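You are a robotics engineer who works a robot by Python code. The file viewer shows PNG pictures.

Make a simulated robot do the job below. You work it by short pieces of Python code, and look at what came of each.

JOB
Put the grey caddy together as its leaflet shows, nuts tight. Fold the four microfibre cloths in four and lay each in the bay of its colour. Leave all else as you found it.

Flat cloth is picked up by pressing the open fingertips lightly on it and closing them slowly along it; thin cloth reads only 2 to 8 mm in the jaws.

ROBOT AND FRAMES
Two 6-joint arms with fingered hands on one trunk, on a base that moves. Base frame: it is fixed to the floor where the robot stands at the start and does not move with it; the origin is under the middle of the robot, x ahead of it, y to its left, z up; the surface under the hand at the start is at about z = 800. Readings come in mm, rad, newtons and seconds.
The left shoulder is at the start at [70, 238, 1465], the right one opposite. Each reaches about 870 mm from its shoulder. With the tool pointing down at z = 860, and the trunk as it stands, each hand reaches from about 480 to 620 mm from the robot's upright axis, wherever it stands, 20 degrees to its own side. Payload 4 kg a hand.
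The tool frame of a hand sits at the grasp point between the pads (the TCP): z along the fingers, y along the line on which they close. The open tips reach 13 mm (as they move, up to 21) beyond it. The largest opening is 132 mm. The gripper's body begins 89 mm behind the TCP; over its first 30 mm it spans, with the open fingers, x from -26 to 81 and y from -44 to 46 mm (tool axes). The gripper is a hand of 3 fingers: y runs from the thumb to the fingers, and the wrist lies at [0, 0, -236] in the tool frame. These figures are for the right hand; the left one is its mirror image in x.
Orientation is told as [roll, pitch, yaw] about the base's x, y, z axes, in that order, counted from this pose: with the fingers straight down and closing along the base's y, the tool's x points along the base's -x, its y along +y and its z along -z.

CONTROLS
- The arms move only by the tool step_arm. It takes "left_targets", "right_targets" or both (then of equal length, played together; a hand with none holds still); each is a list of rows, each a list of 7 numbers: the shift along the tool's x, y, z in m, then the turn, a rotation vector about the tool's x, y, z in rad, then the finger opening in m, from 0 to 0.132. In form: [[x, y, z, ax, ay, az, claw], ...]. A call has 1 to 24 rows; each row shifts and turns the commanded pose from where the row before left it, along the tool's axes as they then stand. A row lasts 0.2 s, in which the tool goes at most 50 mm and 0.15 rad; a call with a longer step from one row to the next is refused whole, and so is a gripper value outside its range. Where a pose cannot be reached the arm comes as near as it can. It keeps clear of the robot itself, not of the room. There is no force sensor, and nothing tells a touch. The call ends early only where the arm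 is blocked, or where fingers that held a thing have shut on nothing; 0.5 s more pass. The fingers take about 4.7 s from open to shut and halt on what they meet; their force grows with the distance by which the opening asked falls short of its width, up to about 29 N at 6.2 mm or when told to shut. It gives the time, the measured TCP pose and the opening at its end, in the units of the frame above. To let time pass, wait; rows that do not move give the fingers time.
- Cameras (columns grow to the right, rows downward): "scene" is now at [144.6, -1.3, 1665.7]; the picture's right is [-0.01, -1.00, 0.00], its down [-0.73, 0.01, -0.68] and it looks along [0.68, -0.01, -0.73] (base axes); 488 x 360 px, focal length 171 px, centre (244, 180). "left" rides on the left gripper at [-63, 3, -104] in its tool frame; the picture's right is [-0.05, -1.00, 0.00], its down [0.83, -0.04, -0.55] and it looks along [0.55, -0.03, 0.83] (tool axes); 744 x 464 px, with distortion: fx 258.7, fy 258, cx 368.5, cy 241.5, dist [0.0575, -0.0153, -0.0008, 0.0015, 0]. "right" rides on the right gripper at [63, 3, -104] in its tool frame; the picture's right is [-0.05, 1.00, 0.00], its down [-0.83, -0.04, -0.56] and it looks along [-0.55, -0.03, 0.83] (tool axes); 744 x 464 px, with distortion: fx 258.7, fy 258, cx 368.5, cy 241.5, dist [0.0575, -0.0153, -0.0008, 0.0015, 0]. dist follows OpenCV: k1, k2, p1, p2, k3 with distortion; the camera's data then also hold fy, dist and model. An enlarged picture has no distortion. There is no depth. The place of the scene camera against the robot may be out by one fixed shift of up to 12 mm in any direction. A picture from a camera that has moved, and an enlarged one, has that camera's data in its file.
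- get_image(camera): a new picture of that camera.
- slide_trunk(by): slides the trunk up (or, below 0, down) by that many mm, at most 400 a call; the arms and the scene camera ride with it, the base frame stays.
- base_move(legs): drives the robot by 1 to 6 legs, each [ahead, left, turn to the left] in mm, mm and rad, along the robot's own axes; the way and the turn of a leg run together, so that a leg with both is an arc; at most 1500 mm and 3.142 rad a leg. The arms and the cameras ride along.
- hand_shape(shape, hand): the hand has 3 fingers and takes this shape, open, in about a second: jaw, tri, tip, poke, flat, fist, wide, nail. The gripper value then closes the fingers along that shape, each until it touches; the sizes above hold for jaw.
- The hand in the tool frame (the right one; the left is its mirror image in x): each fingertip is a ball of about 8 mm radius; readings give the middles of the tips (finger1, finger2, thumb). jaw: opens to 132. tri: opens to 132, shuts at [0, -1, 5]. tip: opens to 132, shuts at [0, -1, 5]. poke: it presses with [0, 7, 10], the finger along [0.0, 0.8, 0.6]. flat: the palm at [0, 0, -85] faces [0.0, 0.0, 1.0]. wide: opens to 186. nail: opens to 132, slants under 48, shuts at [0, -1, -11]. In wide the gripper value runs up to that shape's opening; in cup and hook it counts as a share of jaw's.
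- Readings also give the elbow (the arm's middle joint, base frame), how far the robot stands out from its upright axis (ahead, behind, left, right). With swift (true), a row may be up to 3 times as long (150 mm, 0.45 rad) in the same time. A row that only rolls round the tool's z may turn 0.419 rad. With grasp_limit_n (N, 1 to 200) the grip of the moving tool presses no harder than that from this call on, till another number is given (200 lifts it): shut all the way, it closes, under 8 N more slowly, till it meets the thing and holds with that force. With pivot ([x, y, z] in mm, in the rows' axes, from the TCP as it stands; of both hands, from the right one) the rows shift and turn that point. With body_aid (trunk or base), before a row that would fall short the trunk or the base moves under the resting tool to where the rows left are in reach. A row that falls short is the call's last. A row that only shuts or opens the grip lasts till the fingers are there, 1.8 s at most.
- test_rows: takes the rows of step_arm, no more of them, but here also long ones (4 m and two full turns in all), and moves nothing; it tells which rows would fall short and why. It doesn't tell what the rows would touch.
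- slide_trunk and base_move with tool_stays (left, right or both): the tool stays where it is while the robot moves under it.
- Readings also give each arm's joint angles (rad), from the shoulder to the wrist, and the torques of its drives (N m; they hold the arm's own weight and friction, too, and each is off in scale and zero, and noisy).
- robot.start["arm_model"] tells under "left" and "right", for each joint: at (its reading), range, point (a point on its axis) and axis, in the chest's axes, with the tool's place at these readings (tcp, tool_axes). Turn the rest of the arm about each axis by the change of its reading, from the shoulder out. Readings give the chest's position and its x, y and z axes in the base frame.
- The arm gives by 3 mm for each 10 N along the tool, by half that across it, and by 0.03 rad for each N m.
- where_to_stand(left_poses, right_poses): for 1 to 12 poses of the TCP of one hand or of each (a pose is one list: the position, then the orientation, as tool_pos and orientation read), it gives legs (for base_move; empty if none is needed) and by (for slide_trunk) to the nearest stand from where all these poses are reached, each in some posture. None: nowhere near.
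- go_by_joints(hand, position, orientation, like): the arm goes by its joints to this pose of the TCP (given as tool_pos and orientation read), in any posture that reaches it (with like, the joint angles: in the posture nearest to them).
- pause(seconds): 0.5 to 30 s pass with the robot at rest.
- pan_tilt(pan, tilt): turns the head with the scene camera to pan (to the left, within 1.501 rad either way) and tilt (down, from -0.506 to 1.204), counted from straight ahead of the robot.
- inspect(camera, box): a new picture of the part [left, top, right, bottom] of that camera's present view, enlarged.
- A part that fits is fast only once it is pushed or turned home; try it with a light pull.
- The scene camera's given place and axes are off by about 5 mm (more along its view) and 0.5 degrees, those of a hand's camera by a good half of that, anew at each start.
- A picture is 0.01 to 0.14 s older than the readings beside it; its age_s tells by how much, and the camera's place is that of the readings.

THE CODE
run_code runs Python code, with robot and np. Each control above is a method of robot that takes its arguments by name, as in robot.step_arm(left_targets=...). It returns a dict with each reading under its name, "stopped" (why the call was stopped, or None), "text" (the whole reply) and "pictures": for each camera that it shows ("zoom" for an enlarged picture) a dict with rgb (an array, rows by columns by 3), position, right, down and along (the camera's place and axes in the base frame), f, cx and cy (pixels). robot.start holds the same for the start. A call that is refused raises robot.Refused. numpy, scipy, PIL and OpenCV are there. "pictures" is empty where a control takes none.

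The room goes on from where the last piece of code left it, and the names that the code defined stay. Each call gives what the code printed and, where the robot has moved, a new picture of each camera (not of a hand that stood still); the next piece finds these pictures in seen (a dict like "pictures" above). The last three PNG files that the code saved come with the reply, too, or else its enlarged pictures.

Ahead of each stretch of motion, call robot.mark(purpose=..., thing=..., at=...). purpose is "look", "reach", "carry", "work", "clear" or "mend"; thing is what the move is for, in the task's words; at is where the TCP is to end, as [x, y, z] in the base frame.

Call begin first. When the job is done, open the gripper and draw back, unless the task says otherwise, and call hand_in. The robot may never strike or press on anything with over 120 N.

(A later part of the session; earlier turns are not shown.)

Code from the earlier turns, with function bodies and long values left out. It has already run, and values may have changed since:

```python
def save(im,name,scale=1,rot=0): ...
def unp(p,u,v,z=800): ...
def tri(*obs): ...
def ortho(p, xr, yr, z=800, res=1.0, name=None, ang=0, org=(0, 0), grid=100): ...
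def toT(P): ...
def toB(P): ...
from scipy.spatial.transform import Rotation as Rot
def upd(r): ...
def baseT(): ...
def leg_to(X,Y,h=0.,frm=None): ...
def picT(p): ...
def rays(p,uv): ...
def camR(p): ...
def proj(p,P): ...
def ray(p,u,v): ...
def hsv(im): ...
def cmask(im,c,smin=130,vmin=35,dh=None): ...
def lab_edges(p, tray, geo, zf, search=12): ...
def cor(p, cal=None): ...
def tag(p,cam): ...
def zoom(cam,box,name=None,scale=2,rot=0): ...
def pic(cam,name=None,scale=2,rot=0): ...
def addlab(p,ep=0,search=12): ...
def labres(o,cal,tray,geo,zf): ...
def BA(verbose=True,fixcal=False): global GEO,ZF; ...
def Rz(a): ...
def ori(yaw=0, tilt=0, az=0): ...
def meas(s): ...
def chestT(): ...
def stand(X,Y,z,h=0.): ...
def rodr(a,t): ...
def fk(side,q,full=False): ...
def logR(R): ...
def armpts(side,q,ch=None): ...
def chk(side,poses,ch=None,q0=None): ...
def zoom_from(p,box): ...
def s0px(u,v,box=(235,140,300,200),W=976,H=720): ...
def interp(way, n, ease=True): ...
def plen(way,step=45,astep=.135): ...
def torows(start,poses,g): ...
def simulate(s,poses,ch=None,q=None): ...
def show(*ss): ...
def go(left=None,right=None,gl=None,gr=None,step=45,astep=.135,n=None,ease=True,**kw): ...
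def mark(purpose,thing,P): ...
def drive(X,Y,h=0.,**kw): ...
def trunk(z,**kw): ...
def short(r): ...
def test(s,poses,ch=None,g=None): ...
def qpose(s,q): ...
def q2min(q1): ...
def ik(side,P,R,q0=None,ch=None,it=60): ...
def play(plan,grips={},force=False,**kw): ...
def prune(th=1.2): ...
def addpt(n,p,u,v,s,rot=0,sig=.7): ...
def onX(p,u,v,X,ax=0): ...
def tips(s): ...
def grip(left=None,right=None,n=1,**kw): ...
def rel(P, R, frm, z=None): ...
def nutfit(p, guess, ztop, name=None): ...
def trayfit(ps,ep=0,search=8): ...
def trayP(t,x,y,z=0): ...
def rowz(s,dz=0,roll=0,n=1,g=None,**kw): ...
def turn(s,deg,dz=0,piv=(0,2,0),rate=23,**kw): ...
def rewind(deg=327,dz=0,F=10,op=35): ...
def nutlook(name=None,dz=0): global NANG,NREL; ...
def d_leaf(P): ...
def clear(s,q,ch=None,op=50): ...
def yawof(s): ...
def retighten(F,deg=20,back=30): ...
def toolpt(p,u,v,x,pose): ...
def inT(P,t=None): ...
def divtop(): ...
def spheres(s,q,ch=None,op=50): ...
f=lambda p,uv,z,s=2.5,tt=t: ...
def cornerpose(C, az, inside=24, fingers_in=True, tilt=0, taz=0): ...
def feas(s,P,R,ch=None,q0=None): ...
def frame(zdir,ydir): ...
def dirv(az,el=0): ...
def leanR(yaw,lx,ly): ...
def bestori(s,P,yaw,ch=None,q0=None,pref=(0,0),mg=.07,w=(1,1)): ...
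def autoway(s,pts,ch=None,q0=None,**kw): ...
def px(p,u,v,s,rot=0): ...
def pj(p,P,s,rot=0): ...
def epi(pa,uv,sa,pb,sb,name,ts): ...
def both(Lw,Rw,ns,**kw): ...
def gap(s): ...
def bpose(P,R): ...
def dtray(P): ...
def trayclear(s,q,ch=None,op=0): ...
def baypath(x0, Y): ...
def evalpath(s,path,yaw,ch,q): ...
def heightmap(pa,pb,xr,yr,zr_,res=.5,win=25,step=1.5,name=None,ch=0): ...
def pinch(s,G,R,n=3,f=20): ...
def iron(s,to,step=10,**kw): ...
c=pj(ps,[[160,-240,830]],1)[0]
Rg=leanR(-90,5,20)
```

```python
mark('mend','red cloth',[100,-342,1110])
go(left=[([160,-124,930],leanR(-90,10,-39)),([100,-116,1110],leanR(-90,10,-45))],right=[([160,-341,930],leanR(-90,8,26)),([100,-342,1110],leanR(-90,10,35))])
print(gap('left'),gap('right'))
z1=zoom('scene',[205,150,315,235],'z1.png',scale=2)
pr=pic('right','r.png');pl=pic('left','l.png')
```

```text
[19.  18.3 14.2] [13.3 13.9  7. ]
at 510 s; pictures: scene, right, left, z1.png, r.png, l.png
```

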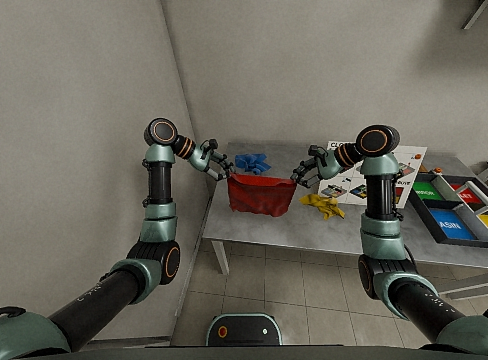

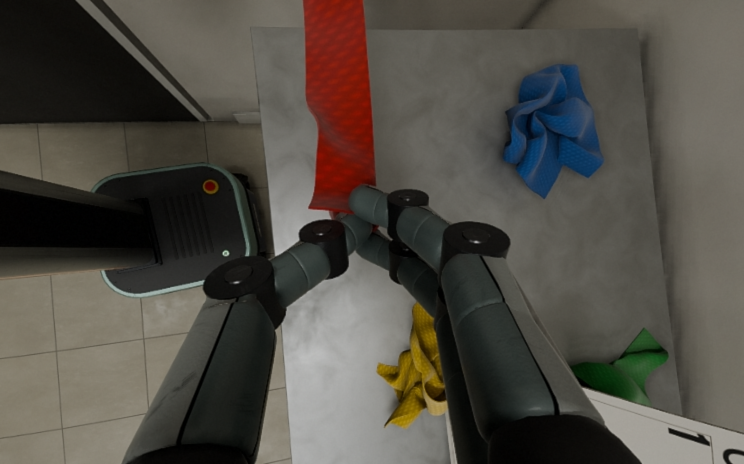

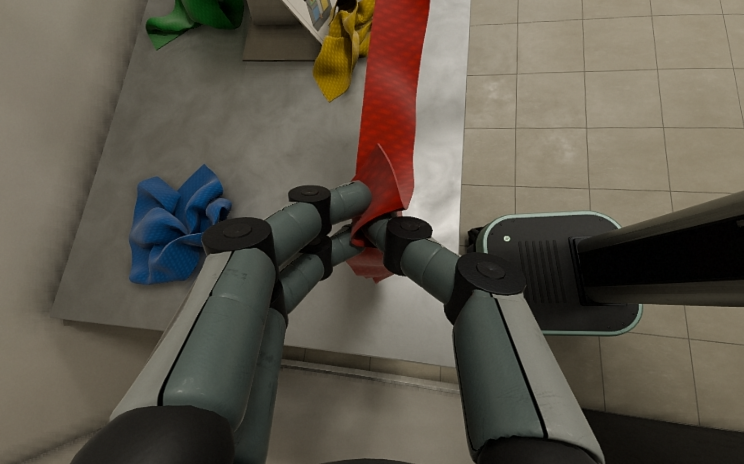

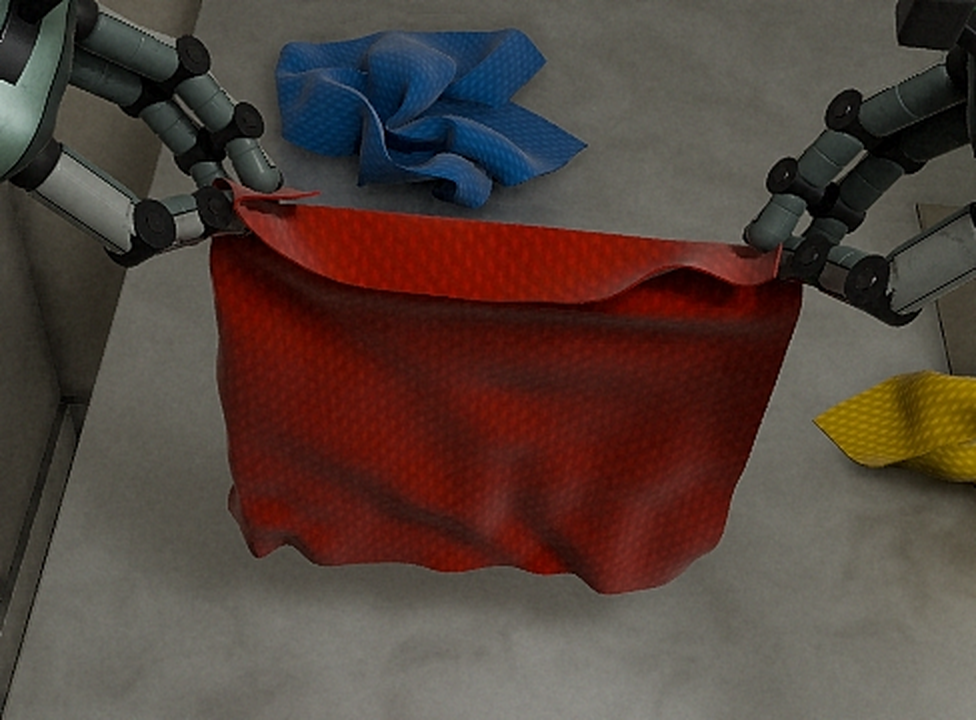

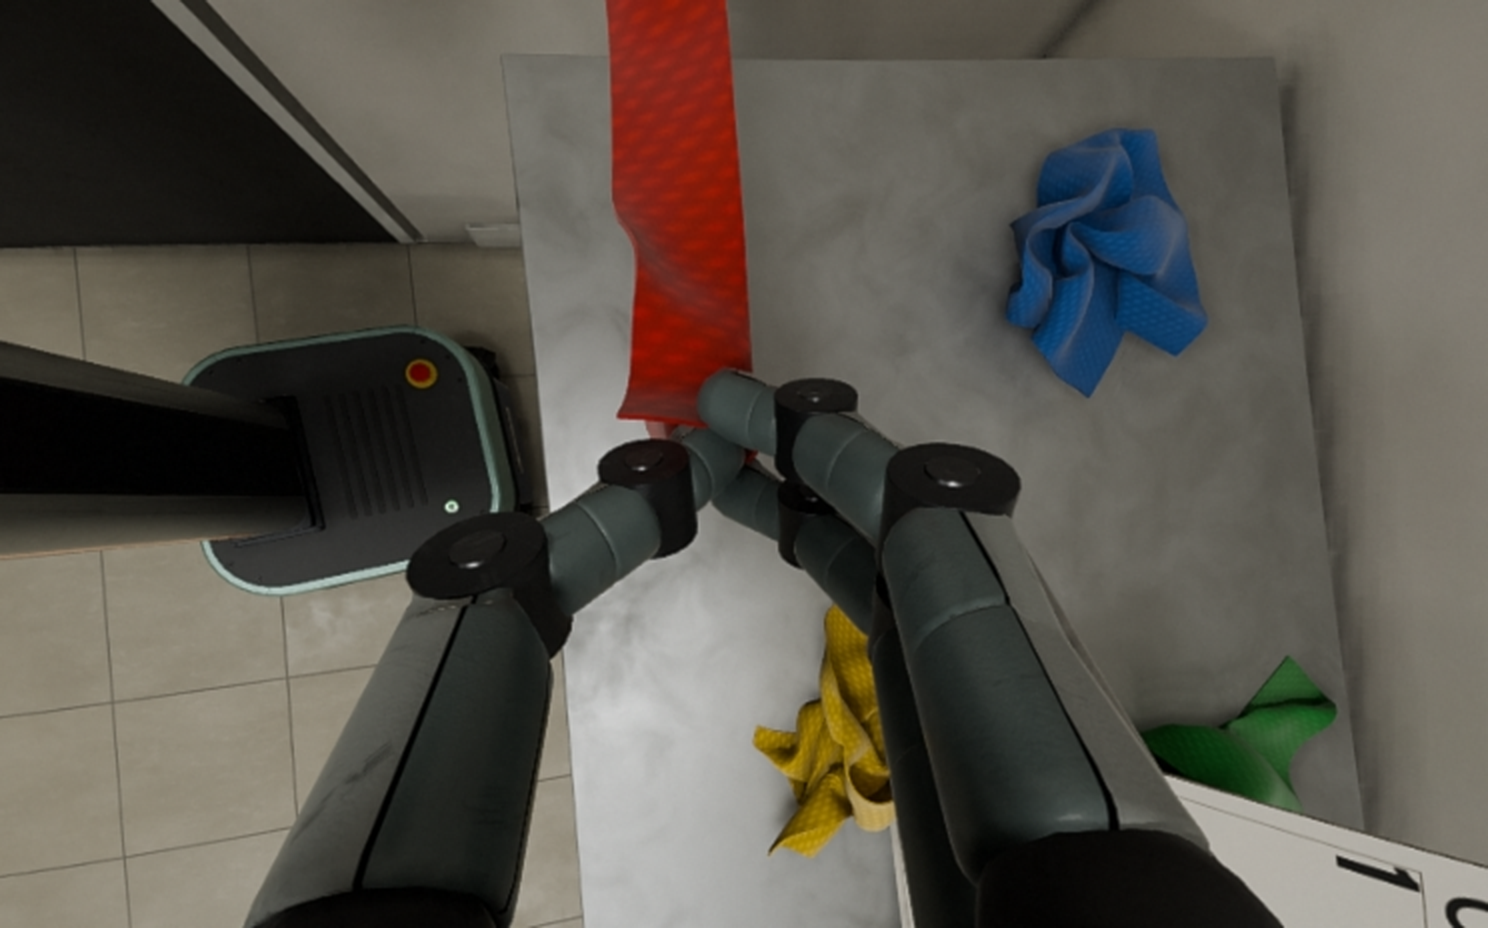

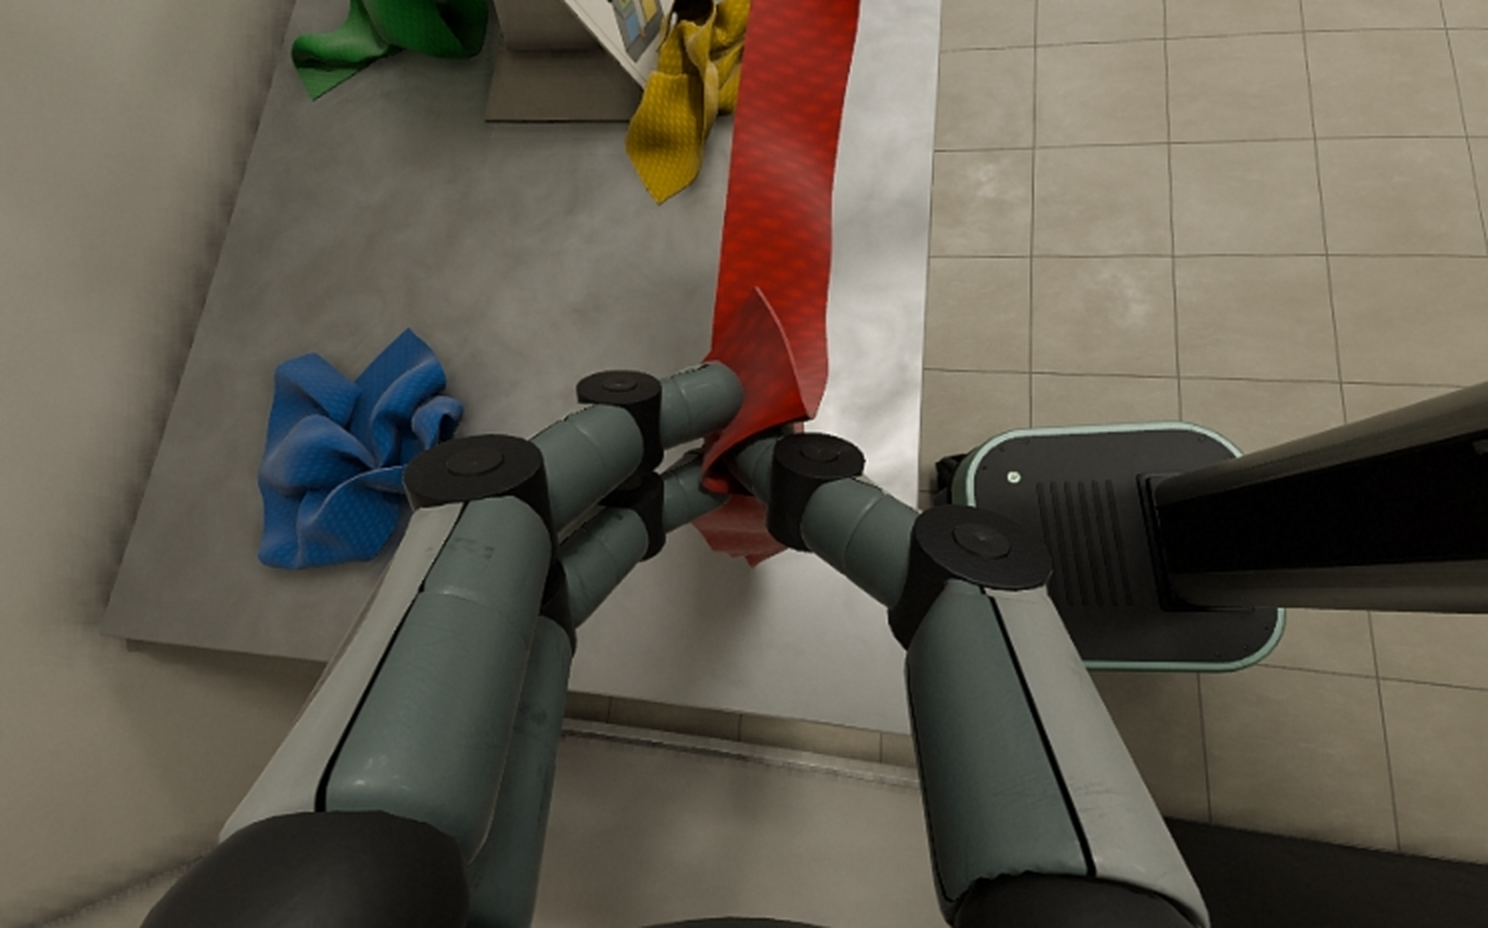

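```python
def Ry(a): return Rot.from_euler('y',a,degrees=True).as_matrix()
def Rp(pitch,ly,yaw=-90): return Ry(-pitch)@leanR(yaw,0,ly)
print(Rp(50,-40)[:,2],Rp(50,-40)[:,1])
print(tri(px(z1,255,555,2),px(pl,752,565,2)))
print(chestT()[0],baseT())
def chk(path,YL,YR,il,ir,ch=None):
    for s,Y,ly in(('left',YL,il),('right',YR,ir)):
        q=None;out=[]
        for X,z,p in path:
            m,q=feas(s,[X,Y,z],Rp(p,ly),ch,q);out.append(round(m,2))
        print(s,out)
path=[(100,1110,10),(0,1100,10),(-60,1080,10),(-70,990,10),(0,975,10),(70,965,10),(130,950,10),(190,925,10),(140,915,25),(90,875,40),(45,832,50)]
chk(path,-116,-342,-42,35)
b=baseT()
for z in (1380,1420):
    print(z);chk(path,-116,-342,-42,35,stand(b[0],b[1],z,b[2]))
```

```text
[ 0.6 -0.6 -0.5] [0.6 0.  0.8]
(array([ 125. , -104.3,  779.6]), [2.0, 2.0])
[-437.2 -225.4 1342.2] [-442.5 -223.1    0.1]
left [-0.09, -0.56, -0.59, 0.06, 0.09, 0.1, 0.14, 0.21, 0.12, 0.11, 0.13]
right [0.02, 0.11, 0.03, 0.13, 0.33, 0.31, 0.35, 0.4, 0.38, 0.37, 0.34]
1380
left [0.05, -0.25, -0.25, 0.1, 0.09, 0.09, 0.15, 0.23, 0.12, 0.11, 0.13]
right [0.1, 0.17, 0.09, 0.23, 0.4, 0.39, 0.37, 0.39, 0.36, 0.35, 0.32]
1420
left [0.12, 0.02, 0.03, 0.11, 0.1, 0.1, 0.16, -0.1, 0.13, 0.12, 0.14]
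right [0.17, 0.24, 0.16, 0.32, 0.43, 0.38, 0.35, 0.38, 0.34, 0.33, 0.3]
at 510 s; pictures: none, as the robot has not moved
```

```python
path=[(30,1095,15),(-55,1075,10),(-65,990,10),(0,975,10),(70,965,15),(130,950,20),(190,925,25),(140,915,30),(90,875,40),(45,832,50)]
for st_ in [(-442.5,-223,1410,b[2]),(-480,-229,1380,0),(-480,-229,1400,0),(-500,-229,1360,0),(-480,-200,1380,0)]:
    print(st_);chk(path,-116,-342,-42,35,stand(*st_))
```

```text
(-442.5, -223, 1410, np.float64(0.11145727337776923))
left [0.07, 0.02, 0.11, 0.1, 0.1, 0.12, 0.19, 0.12, 0.12, 0.14]
right [0.29, 0.16, 0.31, 0.44, 0.4, 0.36, 0.35, 0.35, 0.33, 0.3]
(-480, -229, 1380, 0)
left [0.17, 0.14, 0.31, 0.28, 0.26, 0.28, 0.32, 0.26, 0.24, 0.24]
right [0.06, -0.05, 0.2, 0.21, 0.2, 0.22, 0.26, 0.2, 0.19, 0.19]
(-480, -229, 1400, 0)
left [0.2, 0.18, 0.32, 0.28, 0.25, 0.27, 0.32, 0.26, 0.24, 0.24]
right [0.11, 0.04, 0.22, 0.2, 0.2, 0.22, 0.27, 0.2, 0.19, 0.19]
(-500, -229, 1360, 0)
left [0.14, 0.1, 0.26, 0.28, 0.27, 0.29, 0.34, 0.27, 0.24, 0.24]
right [0.04, -0.19, 0.15, 0.2, 0.21, 0.24, 0.29, 0.22, 0.19, 0.19]
(-480, -200, 1380, 0)
left [0.13, 0.06, 0.19, 0.18, 0.18, 0.21, 0.26, 0.2, 0.18, 0.17]
right [0.1, 0.08, 0.26, 0.28, 0.28, 0.29, 0.32, 0.27, 0.27, 0.26]
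at 510 s; pictures: none, as the robot has not moved
```

```python
mark('work','red cloth',[185,-342,928])
trunk(1400,tool_stays='both')
def two(path,YL,YR,il,ir,**kw):
    return go(left=[([X,YL,z],Rp(p,il)) for X,z,p in path],right=[([X,YR,z],Rp(p,ir)) for X,z,p in path],**kw)
two([(25,1075,15),(-55,1040,10),(-62,990,10)],-116,-341,-44,35,step=38)
z0=zoom('scene',[195,165,325,265],'z0.png',scale=2)
two([(0,975,10),(70,965,15),(130,950,20),(178,930,25)],-116,-341,-44,35,step=28)
show();print(gap('left'),gap('right'))
ps=pic('scene');c=pj(ps,[[110,-229,830]],1)[0]
z1=zoom('scene',[c[0]-52,c[1]-42,c[0]+52,c[1]+36],'z1.png',scale=2)
```

```text
left [ 177.7 -115.2  929.4] rpy [  33.   -39.1 -111.7] grip 0.0 q [0.53, -0.05, 0.96, 0.81, -1.26, -0.43]
right [ 177.8 -341.4  931.8] rpy [ 30.   31.  -73.4] grip 0.0 q [0.28, 0.18, 1.4, 0.78, -1.25, -0.13]
[17.1 17.6 12.4] [12.7 13.9  6. ]
at 517 s; pictures: scene, right, left, z0.png, z1.png
```

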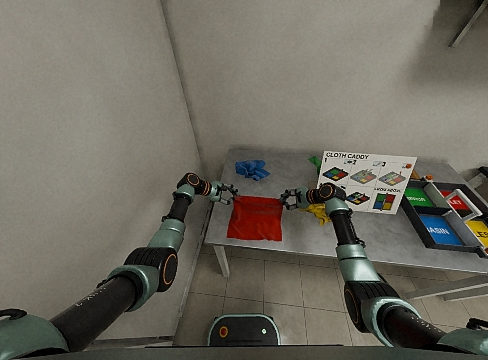

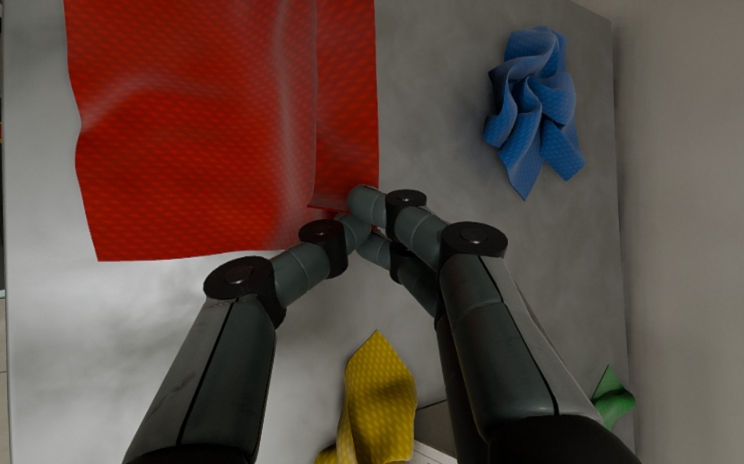

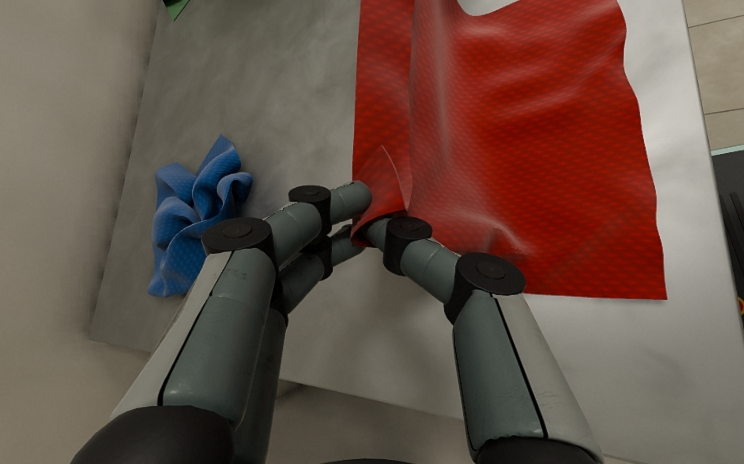

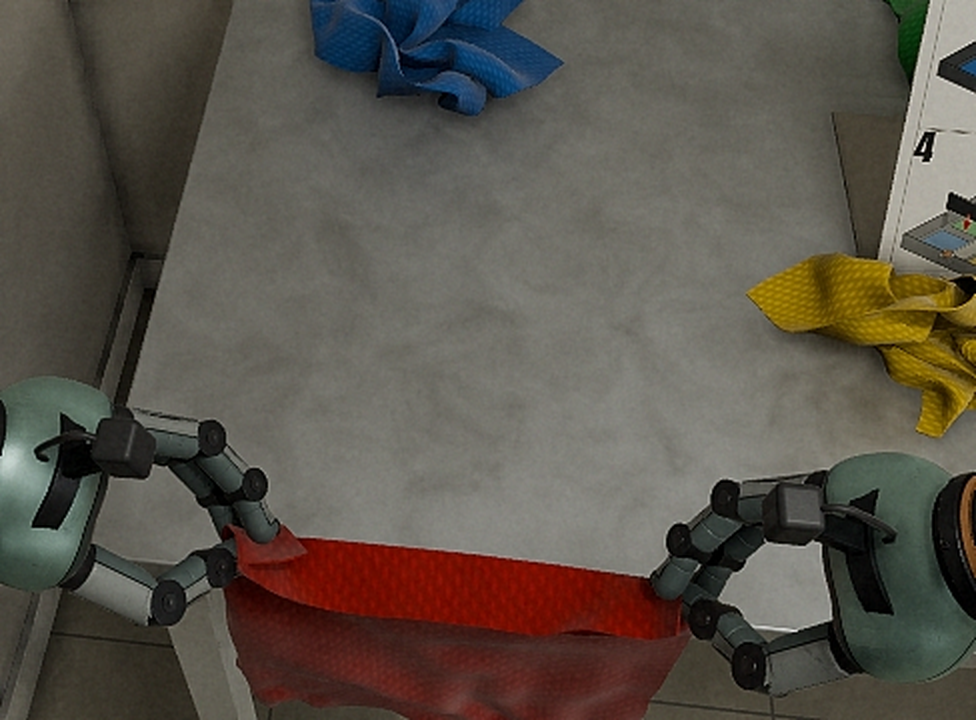

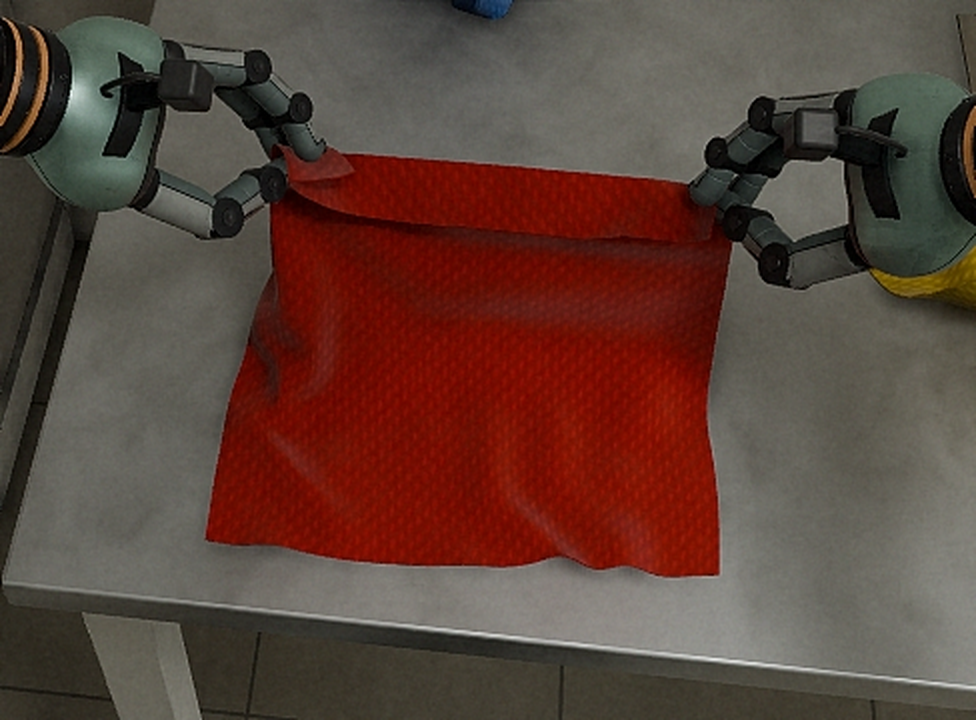

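```python
pr=pic('right');pl=pic('left')
print(unp(*px(z1,206,540,2),803),unp(*px(z1,720,574,2),803),unp(*px(z1,450,565,2),803))
print(unp(pl,667,299,803),unp(pr,98,260,803))
print('hem R corner',tri(px(z1,713,240,2),(pr,308,207)),'L tip',tri(px(z1,354,173,2),(pl,383,145)),'L hem fold',tri(px(z1,292,187,2),(pl,407,208)))
print(tips('left'),tips('right'))
```

```text
[ 25.9 -91.  803. ] [  36.4 -351.8  803. ] [  26.4 -216.1  803. ]
[ 27.9 -89.6 803. ] [  37.7 -350.8  803. ]
hem R corner (array([ 152.9, -331.5,  928.1]), [0.9, 0.9]) L tip (array([ 171.5, -151.6,  931.5]), [0.5, 0.5]) L hem fold (array([ 160.2, -121.3,  930.1]), [0.3, 0.3])
[[ 182.8 -127.1  937. ]
 [ 189.8 -110.6  920.7]
 [ 174.8 -119.   924.2]] [[ 176.6 -329.3  935.4]
 [ 183.9 -348.1  922.8]
 [ 174.8 -338.4  926.6]]
at 520 s; pictures: none, as the robot has not moved
```

```python
mark('work','red cloth',[64,-347,834])
pa=[(150,906,30),(110,874,38),(75,846,46),(60,834,50)]
go(left=[([X-4*k/3,-117-k*1.5,z],Rp(p,-42)) for k,(X,z,p) in enumerate(pa)],right=[([X+5*k/3,-342-k*1.5,z],Rp(p,35)) for k,(X,z,p) in enumerate(pa)],step=24)
show();print(gap('left'),gap('right'))
ps=pic('scene');c=pj(ps,[[100,-229,810]],1)[0]
z1=zoom('scene',[c[0]-44,c[1]-32,c[0]+44,c[1]+32],'z1.png',scale=2)
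pr=pic('right','r.png');pl=pic('left','l.png')
```

```text
left [  56.9 -120.7  834.2] rpy [  57.7  -25.7 -124.5] grip 0.0 q [0.01, -0.04, 1.23, 1.15, -0.89, -1.09]
right [  64.9 -346.8  834.3] rpy [ 55.5  21.9 -61.6] grip 0.0 q [-0.21, 0.16, 1.47, 1.22, -0.63, -0.88]
[15.9 17.6 11.2] [13.7 15.2  7.4]
at 523 s; pictures: scene, right, left, z1.png, r.png, l.png
```

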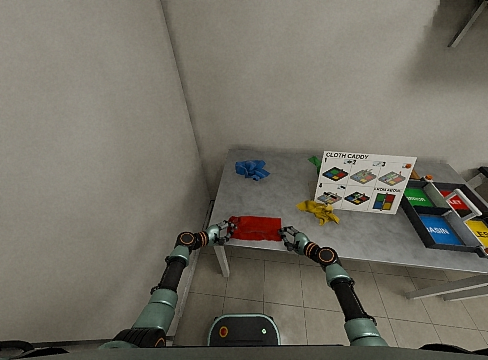

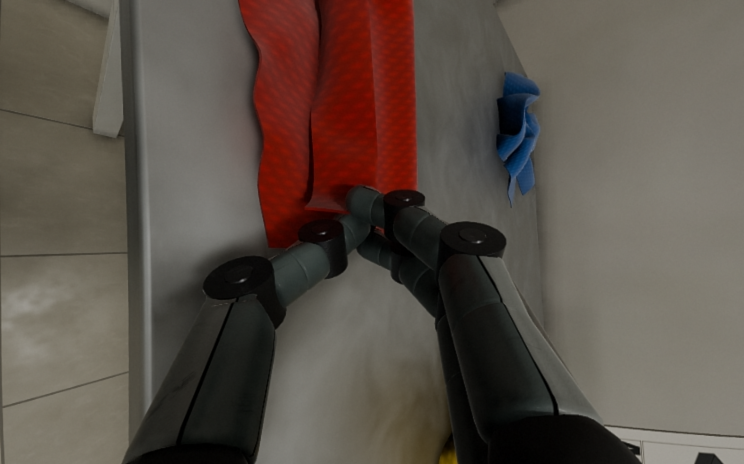

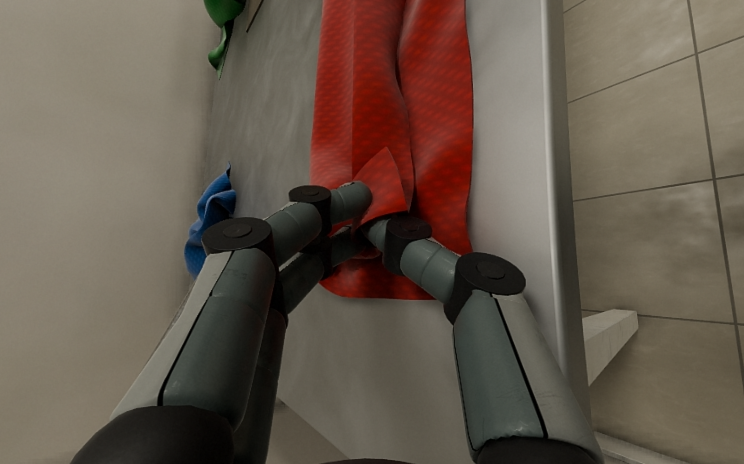

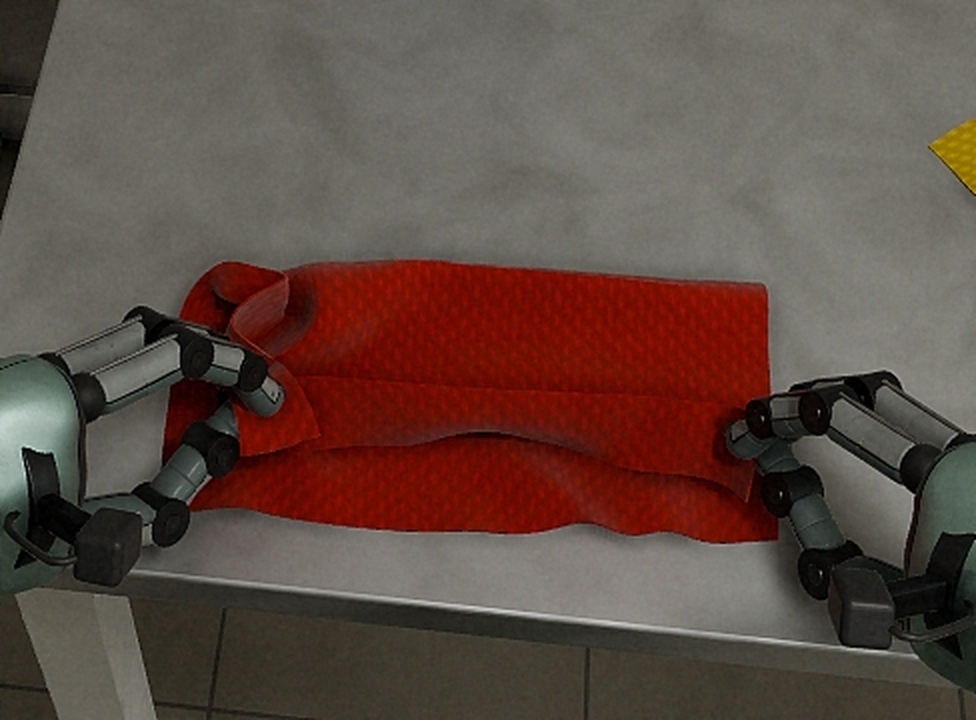

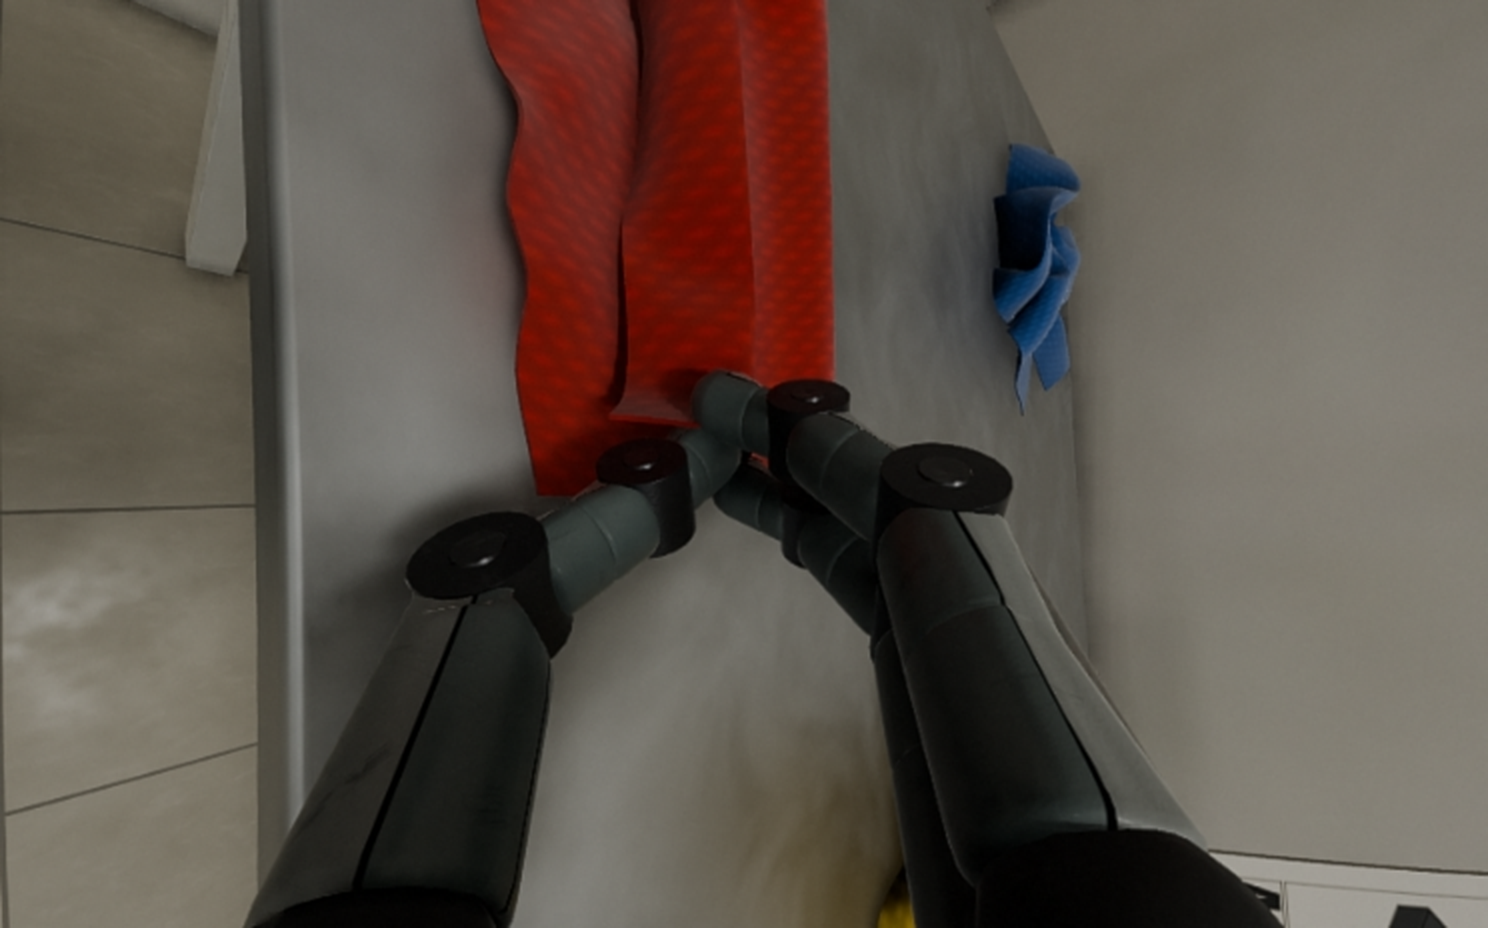

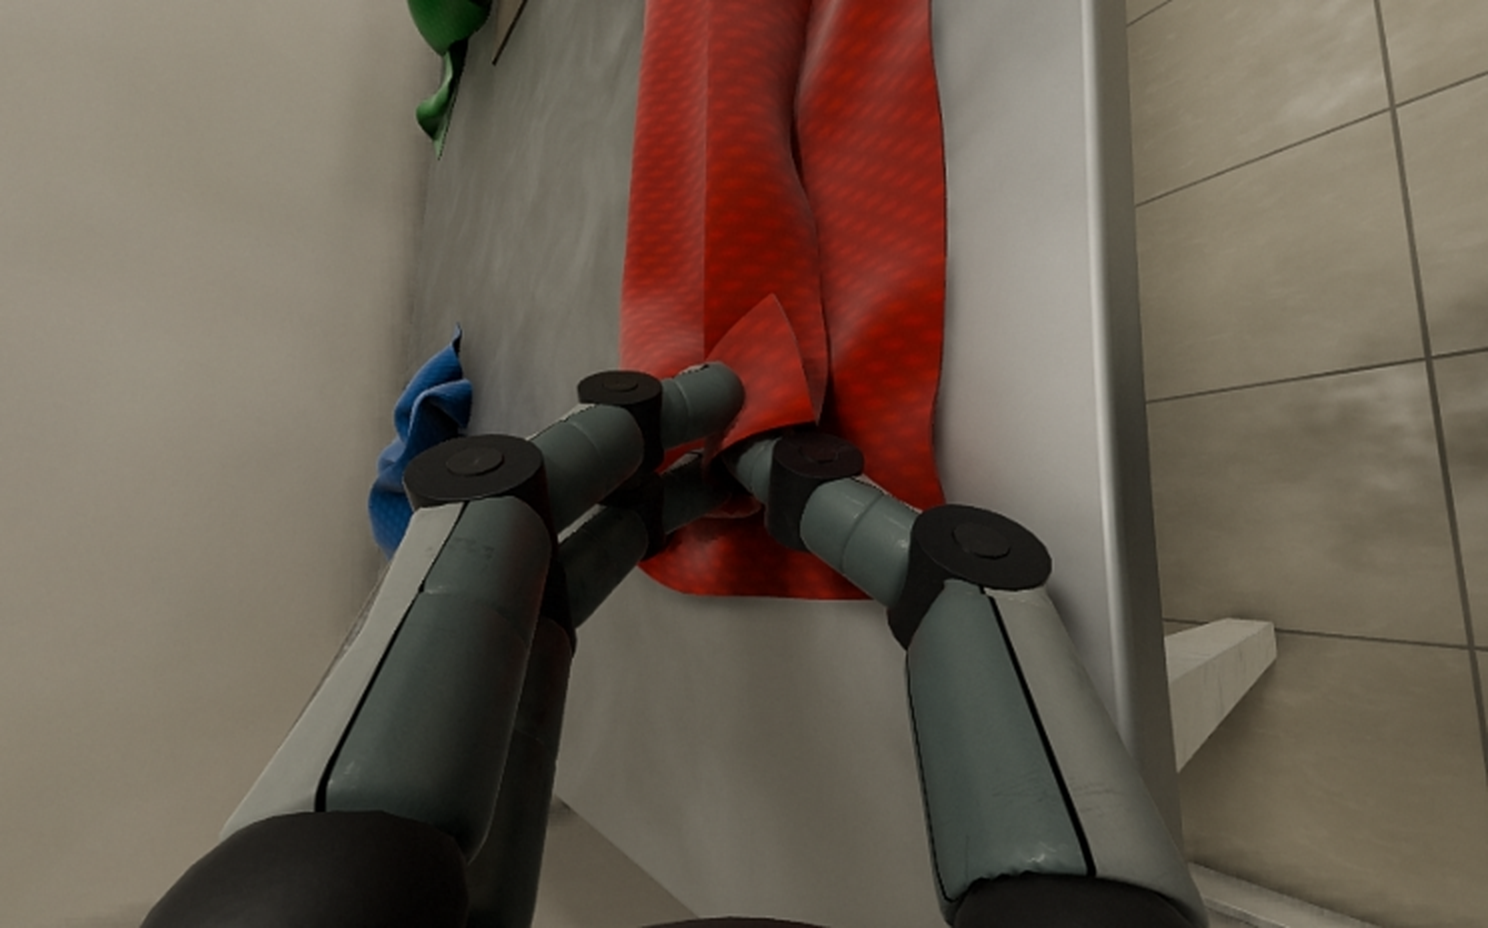

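```python
print('hem R corner',tri(px(z1,749,500,2),px(pr,610,415,2)),'L fold',tri(px(z1,240,458,2),px(pl,818,425,2)),'Ltip',tri(px(z1,319,436,2),px(pl,773,293,2)))
print('low R',unp(*px(z1,778,540,2),803),'fold R',unp(*px(z1,767,286,2),808),'fold mid',unp(*px(z1,480,265,2),808),'fold L',unp(*px(z1,225,263,2),808),'low L',unp(*px(z1,192,510,2),803))
print(tips('left'),tips('right'))
```

```text
hem R corner (array([  42.6, -336.6,  821.6]), [0.9, 0.9]) L fold (array([  35.6, -124.3,  830.7]), [1.0, 1.0]) Ltip (array([  47.8, -156.3,  832.6]), [0.8, 0.8])
low R [  35.6 -351.9  803. ] fold R [ 152.5 -350.6  808. ] fold mid [ 149.1 -219.   808. ] fold L [ 137.4 -101.6  808. ] low L [  21.8 -105.1  803. ]
[[  56.8 -133.2  841.3]
 [  71.4 -115.7  831.4]
 [  56.4 -124.4  828.1]] [[  62.9 -334.2  836.7]
 [  75.8 -353.9  828.8]
 [  64.3 -344.1  827.4]]
at 523 s; pictures: none, as the robot has not moved
```

```python
mark('work','red cloth',[55,-349,830])
go(left=[([44,-121,830],Rp(50,-42))],right=[([55,-349,830],Rp(50,35))],n=2)
mark('clear','red cloth',[25,-400,860])
grip(left=22,right=22)
z0=zoom('scene',[c[0]-44,c[1]-32,c[0]+44,c[1]+32],'z0.png',scale=2)
go(left=[([34,-90,836],Rp(50,-42)),([15,-55,865],Rp(48,-42))],right=[([46,-372,836],Rp(50,35)),([25,-402,865],Rp(48,35))],n=5)
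z1=zoom('scene',[c[0]-44,c[1]-32,c[0]+44,c[1]+32],'z1.png',scale=2)
pl=pic('left','l.png')
```

```text
at 528 s; pictures: scene, right, left, z0.png, z1.png, l.png
```

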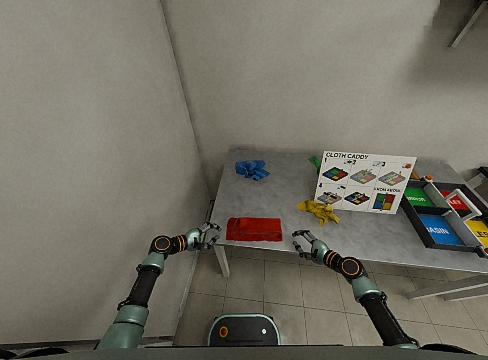

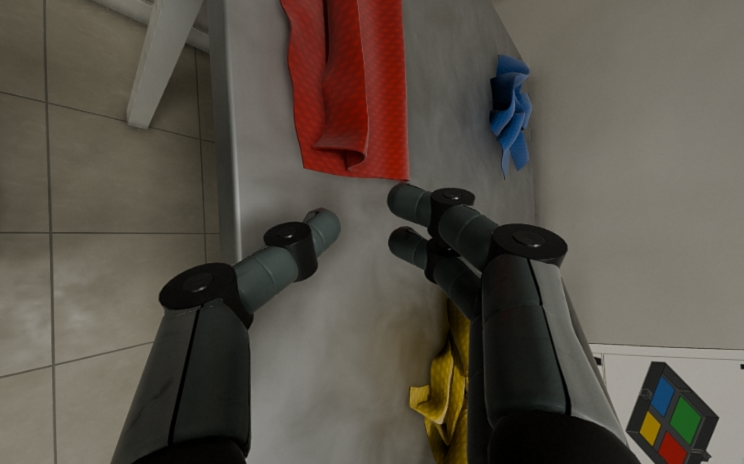

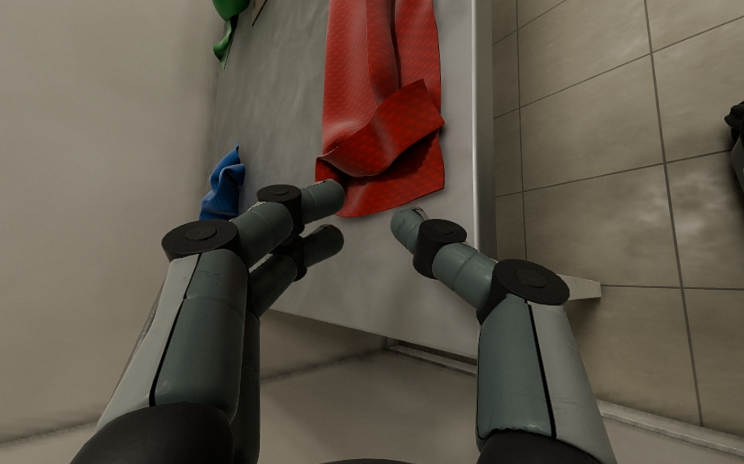

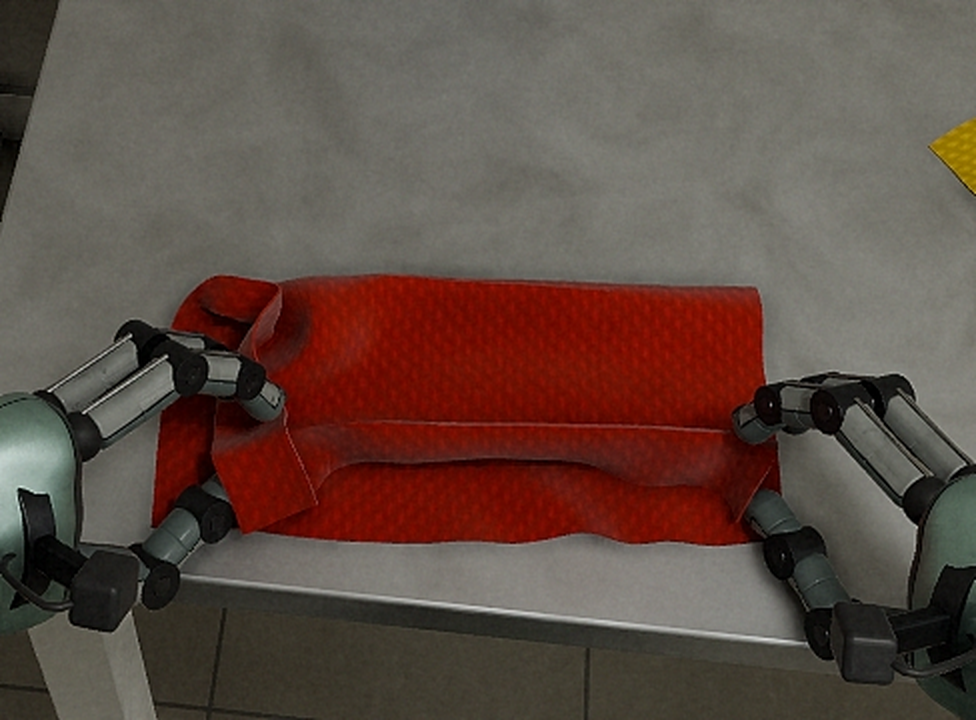

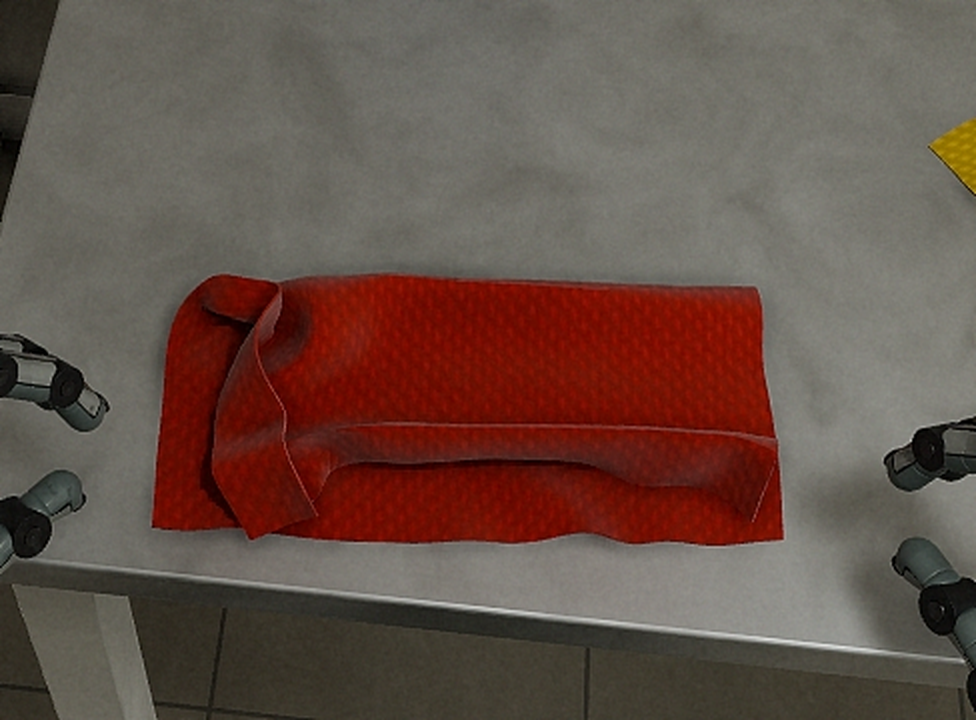

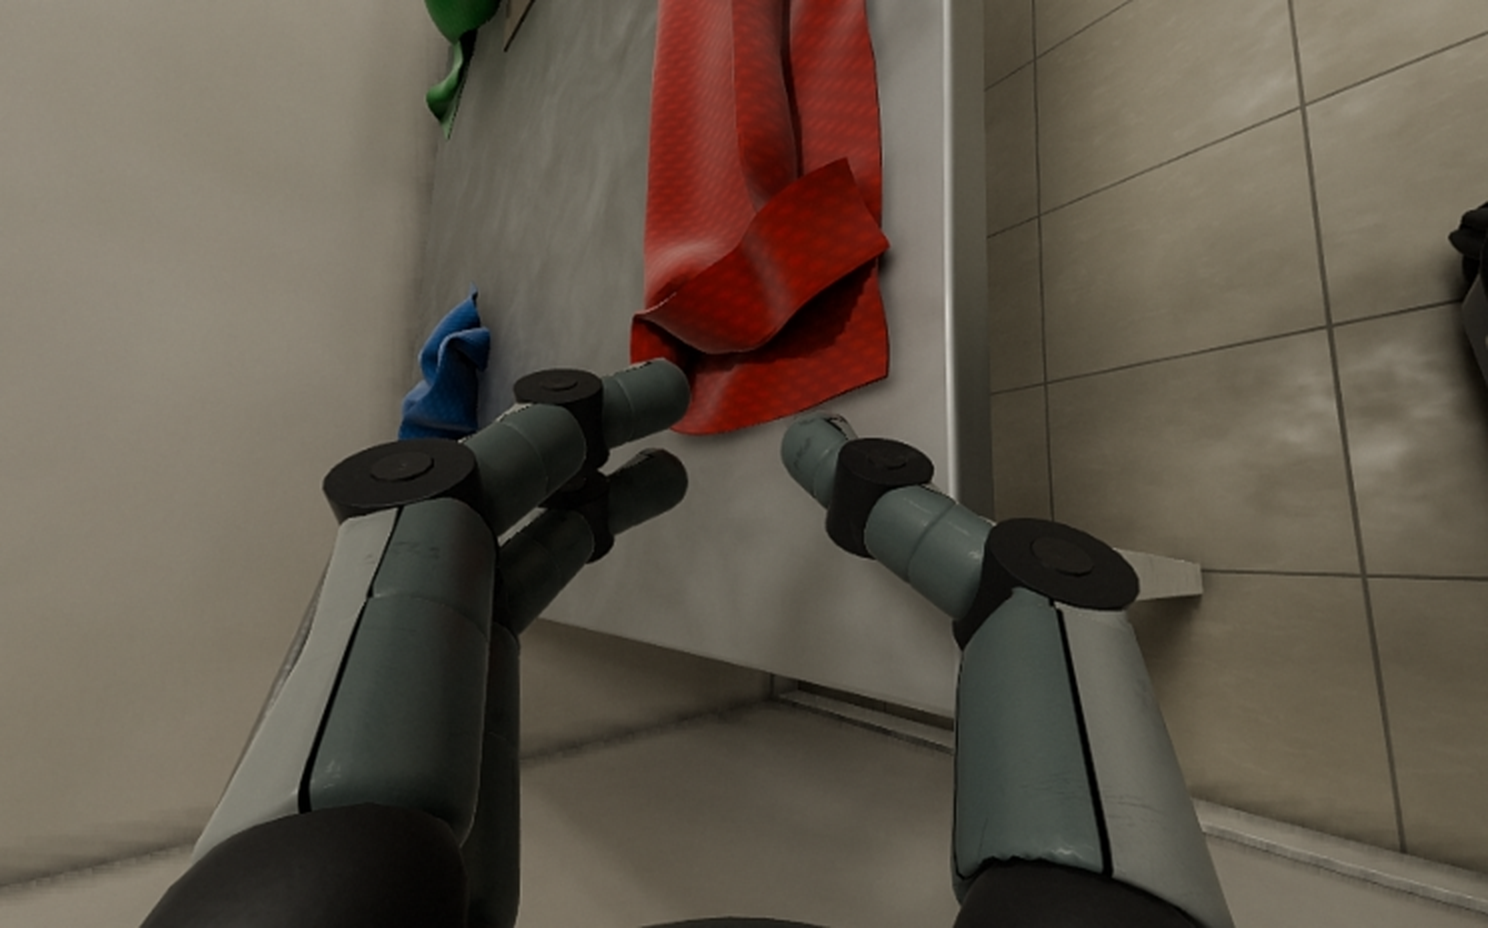

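```python
zl=zoom('left',[300,50,480,230],'zl.png',scale=2)
zr=zoom('right',[280,90,430,200],'zr.png',scale=2)
z2=zoom('scene',[c[0]-36,c[1]-14,c[0]-2,c[1]+20],'z2.png',scale=2)
```

```text
at 528 s; pictures: zl.png, zr.png, z2.png
```

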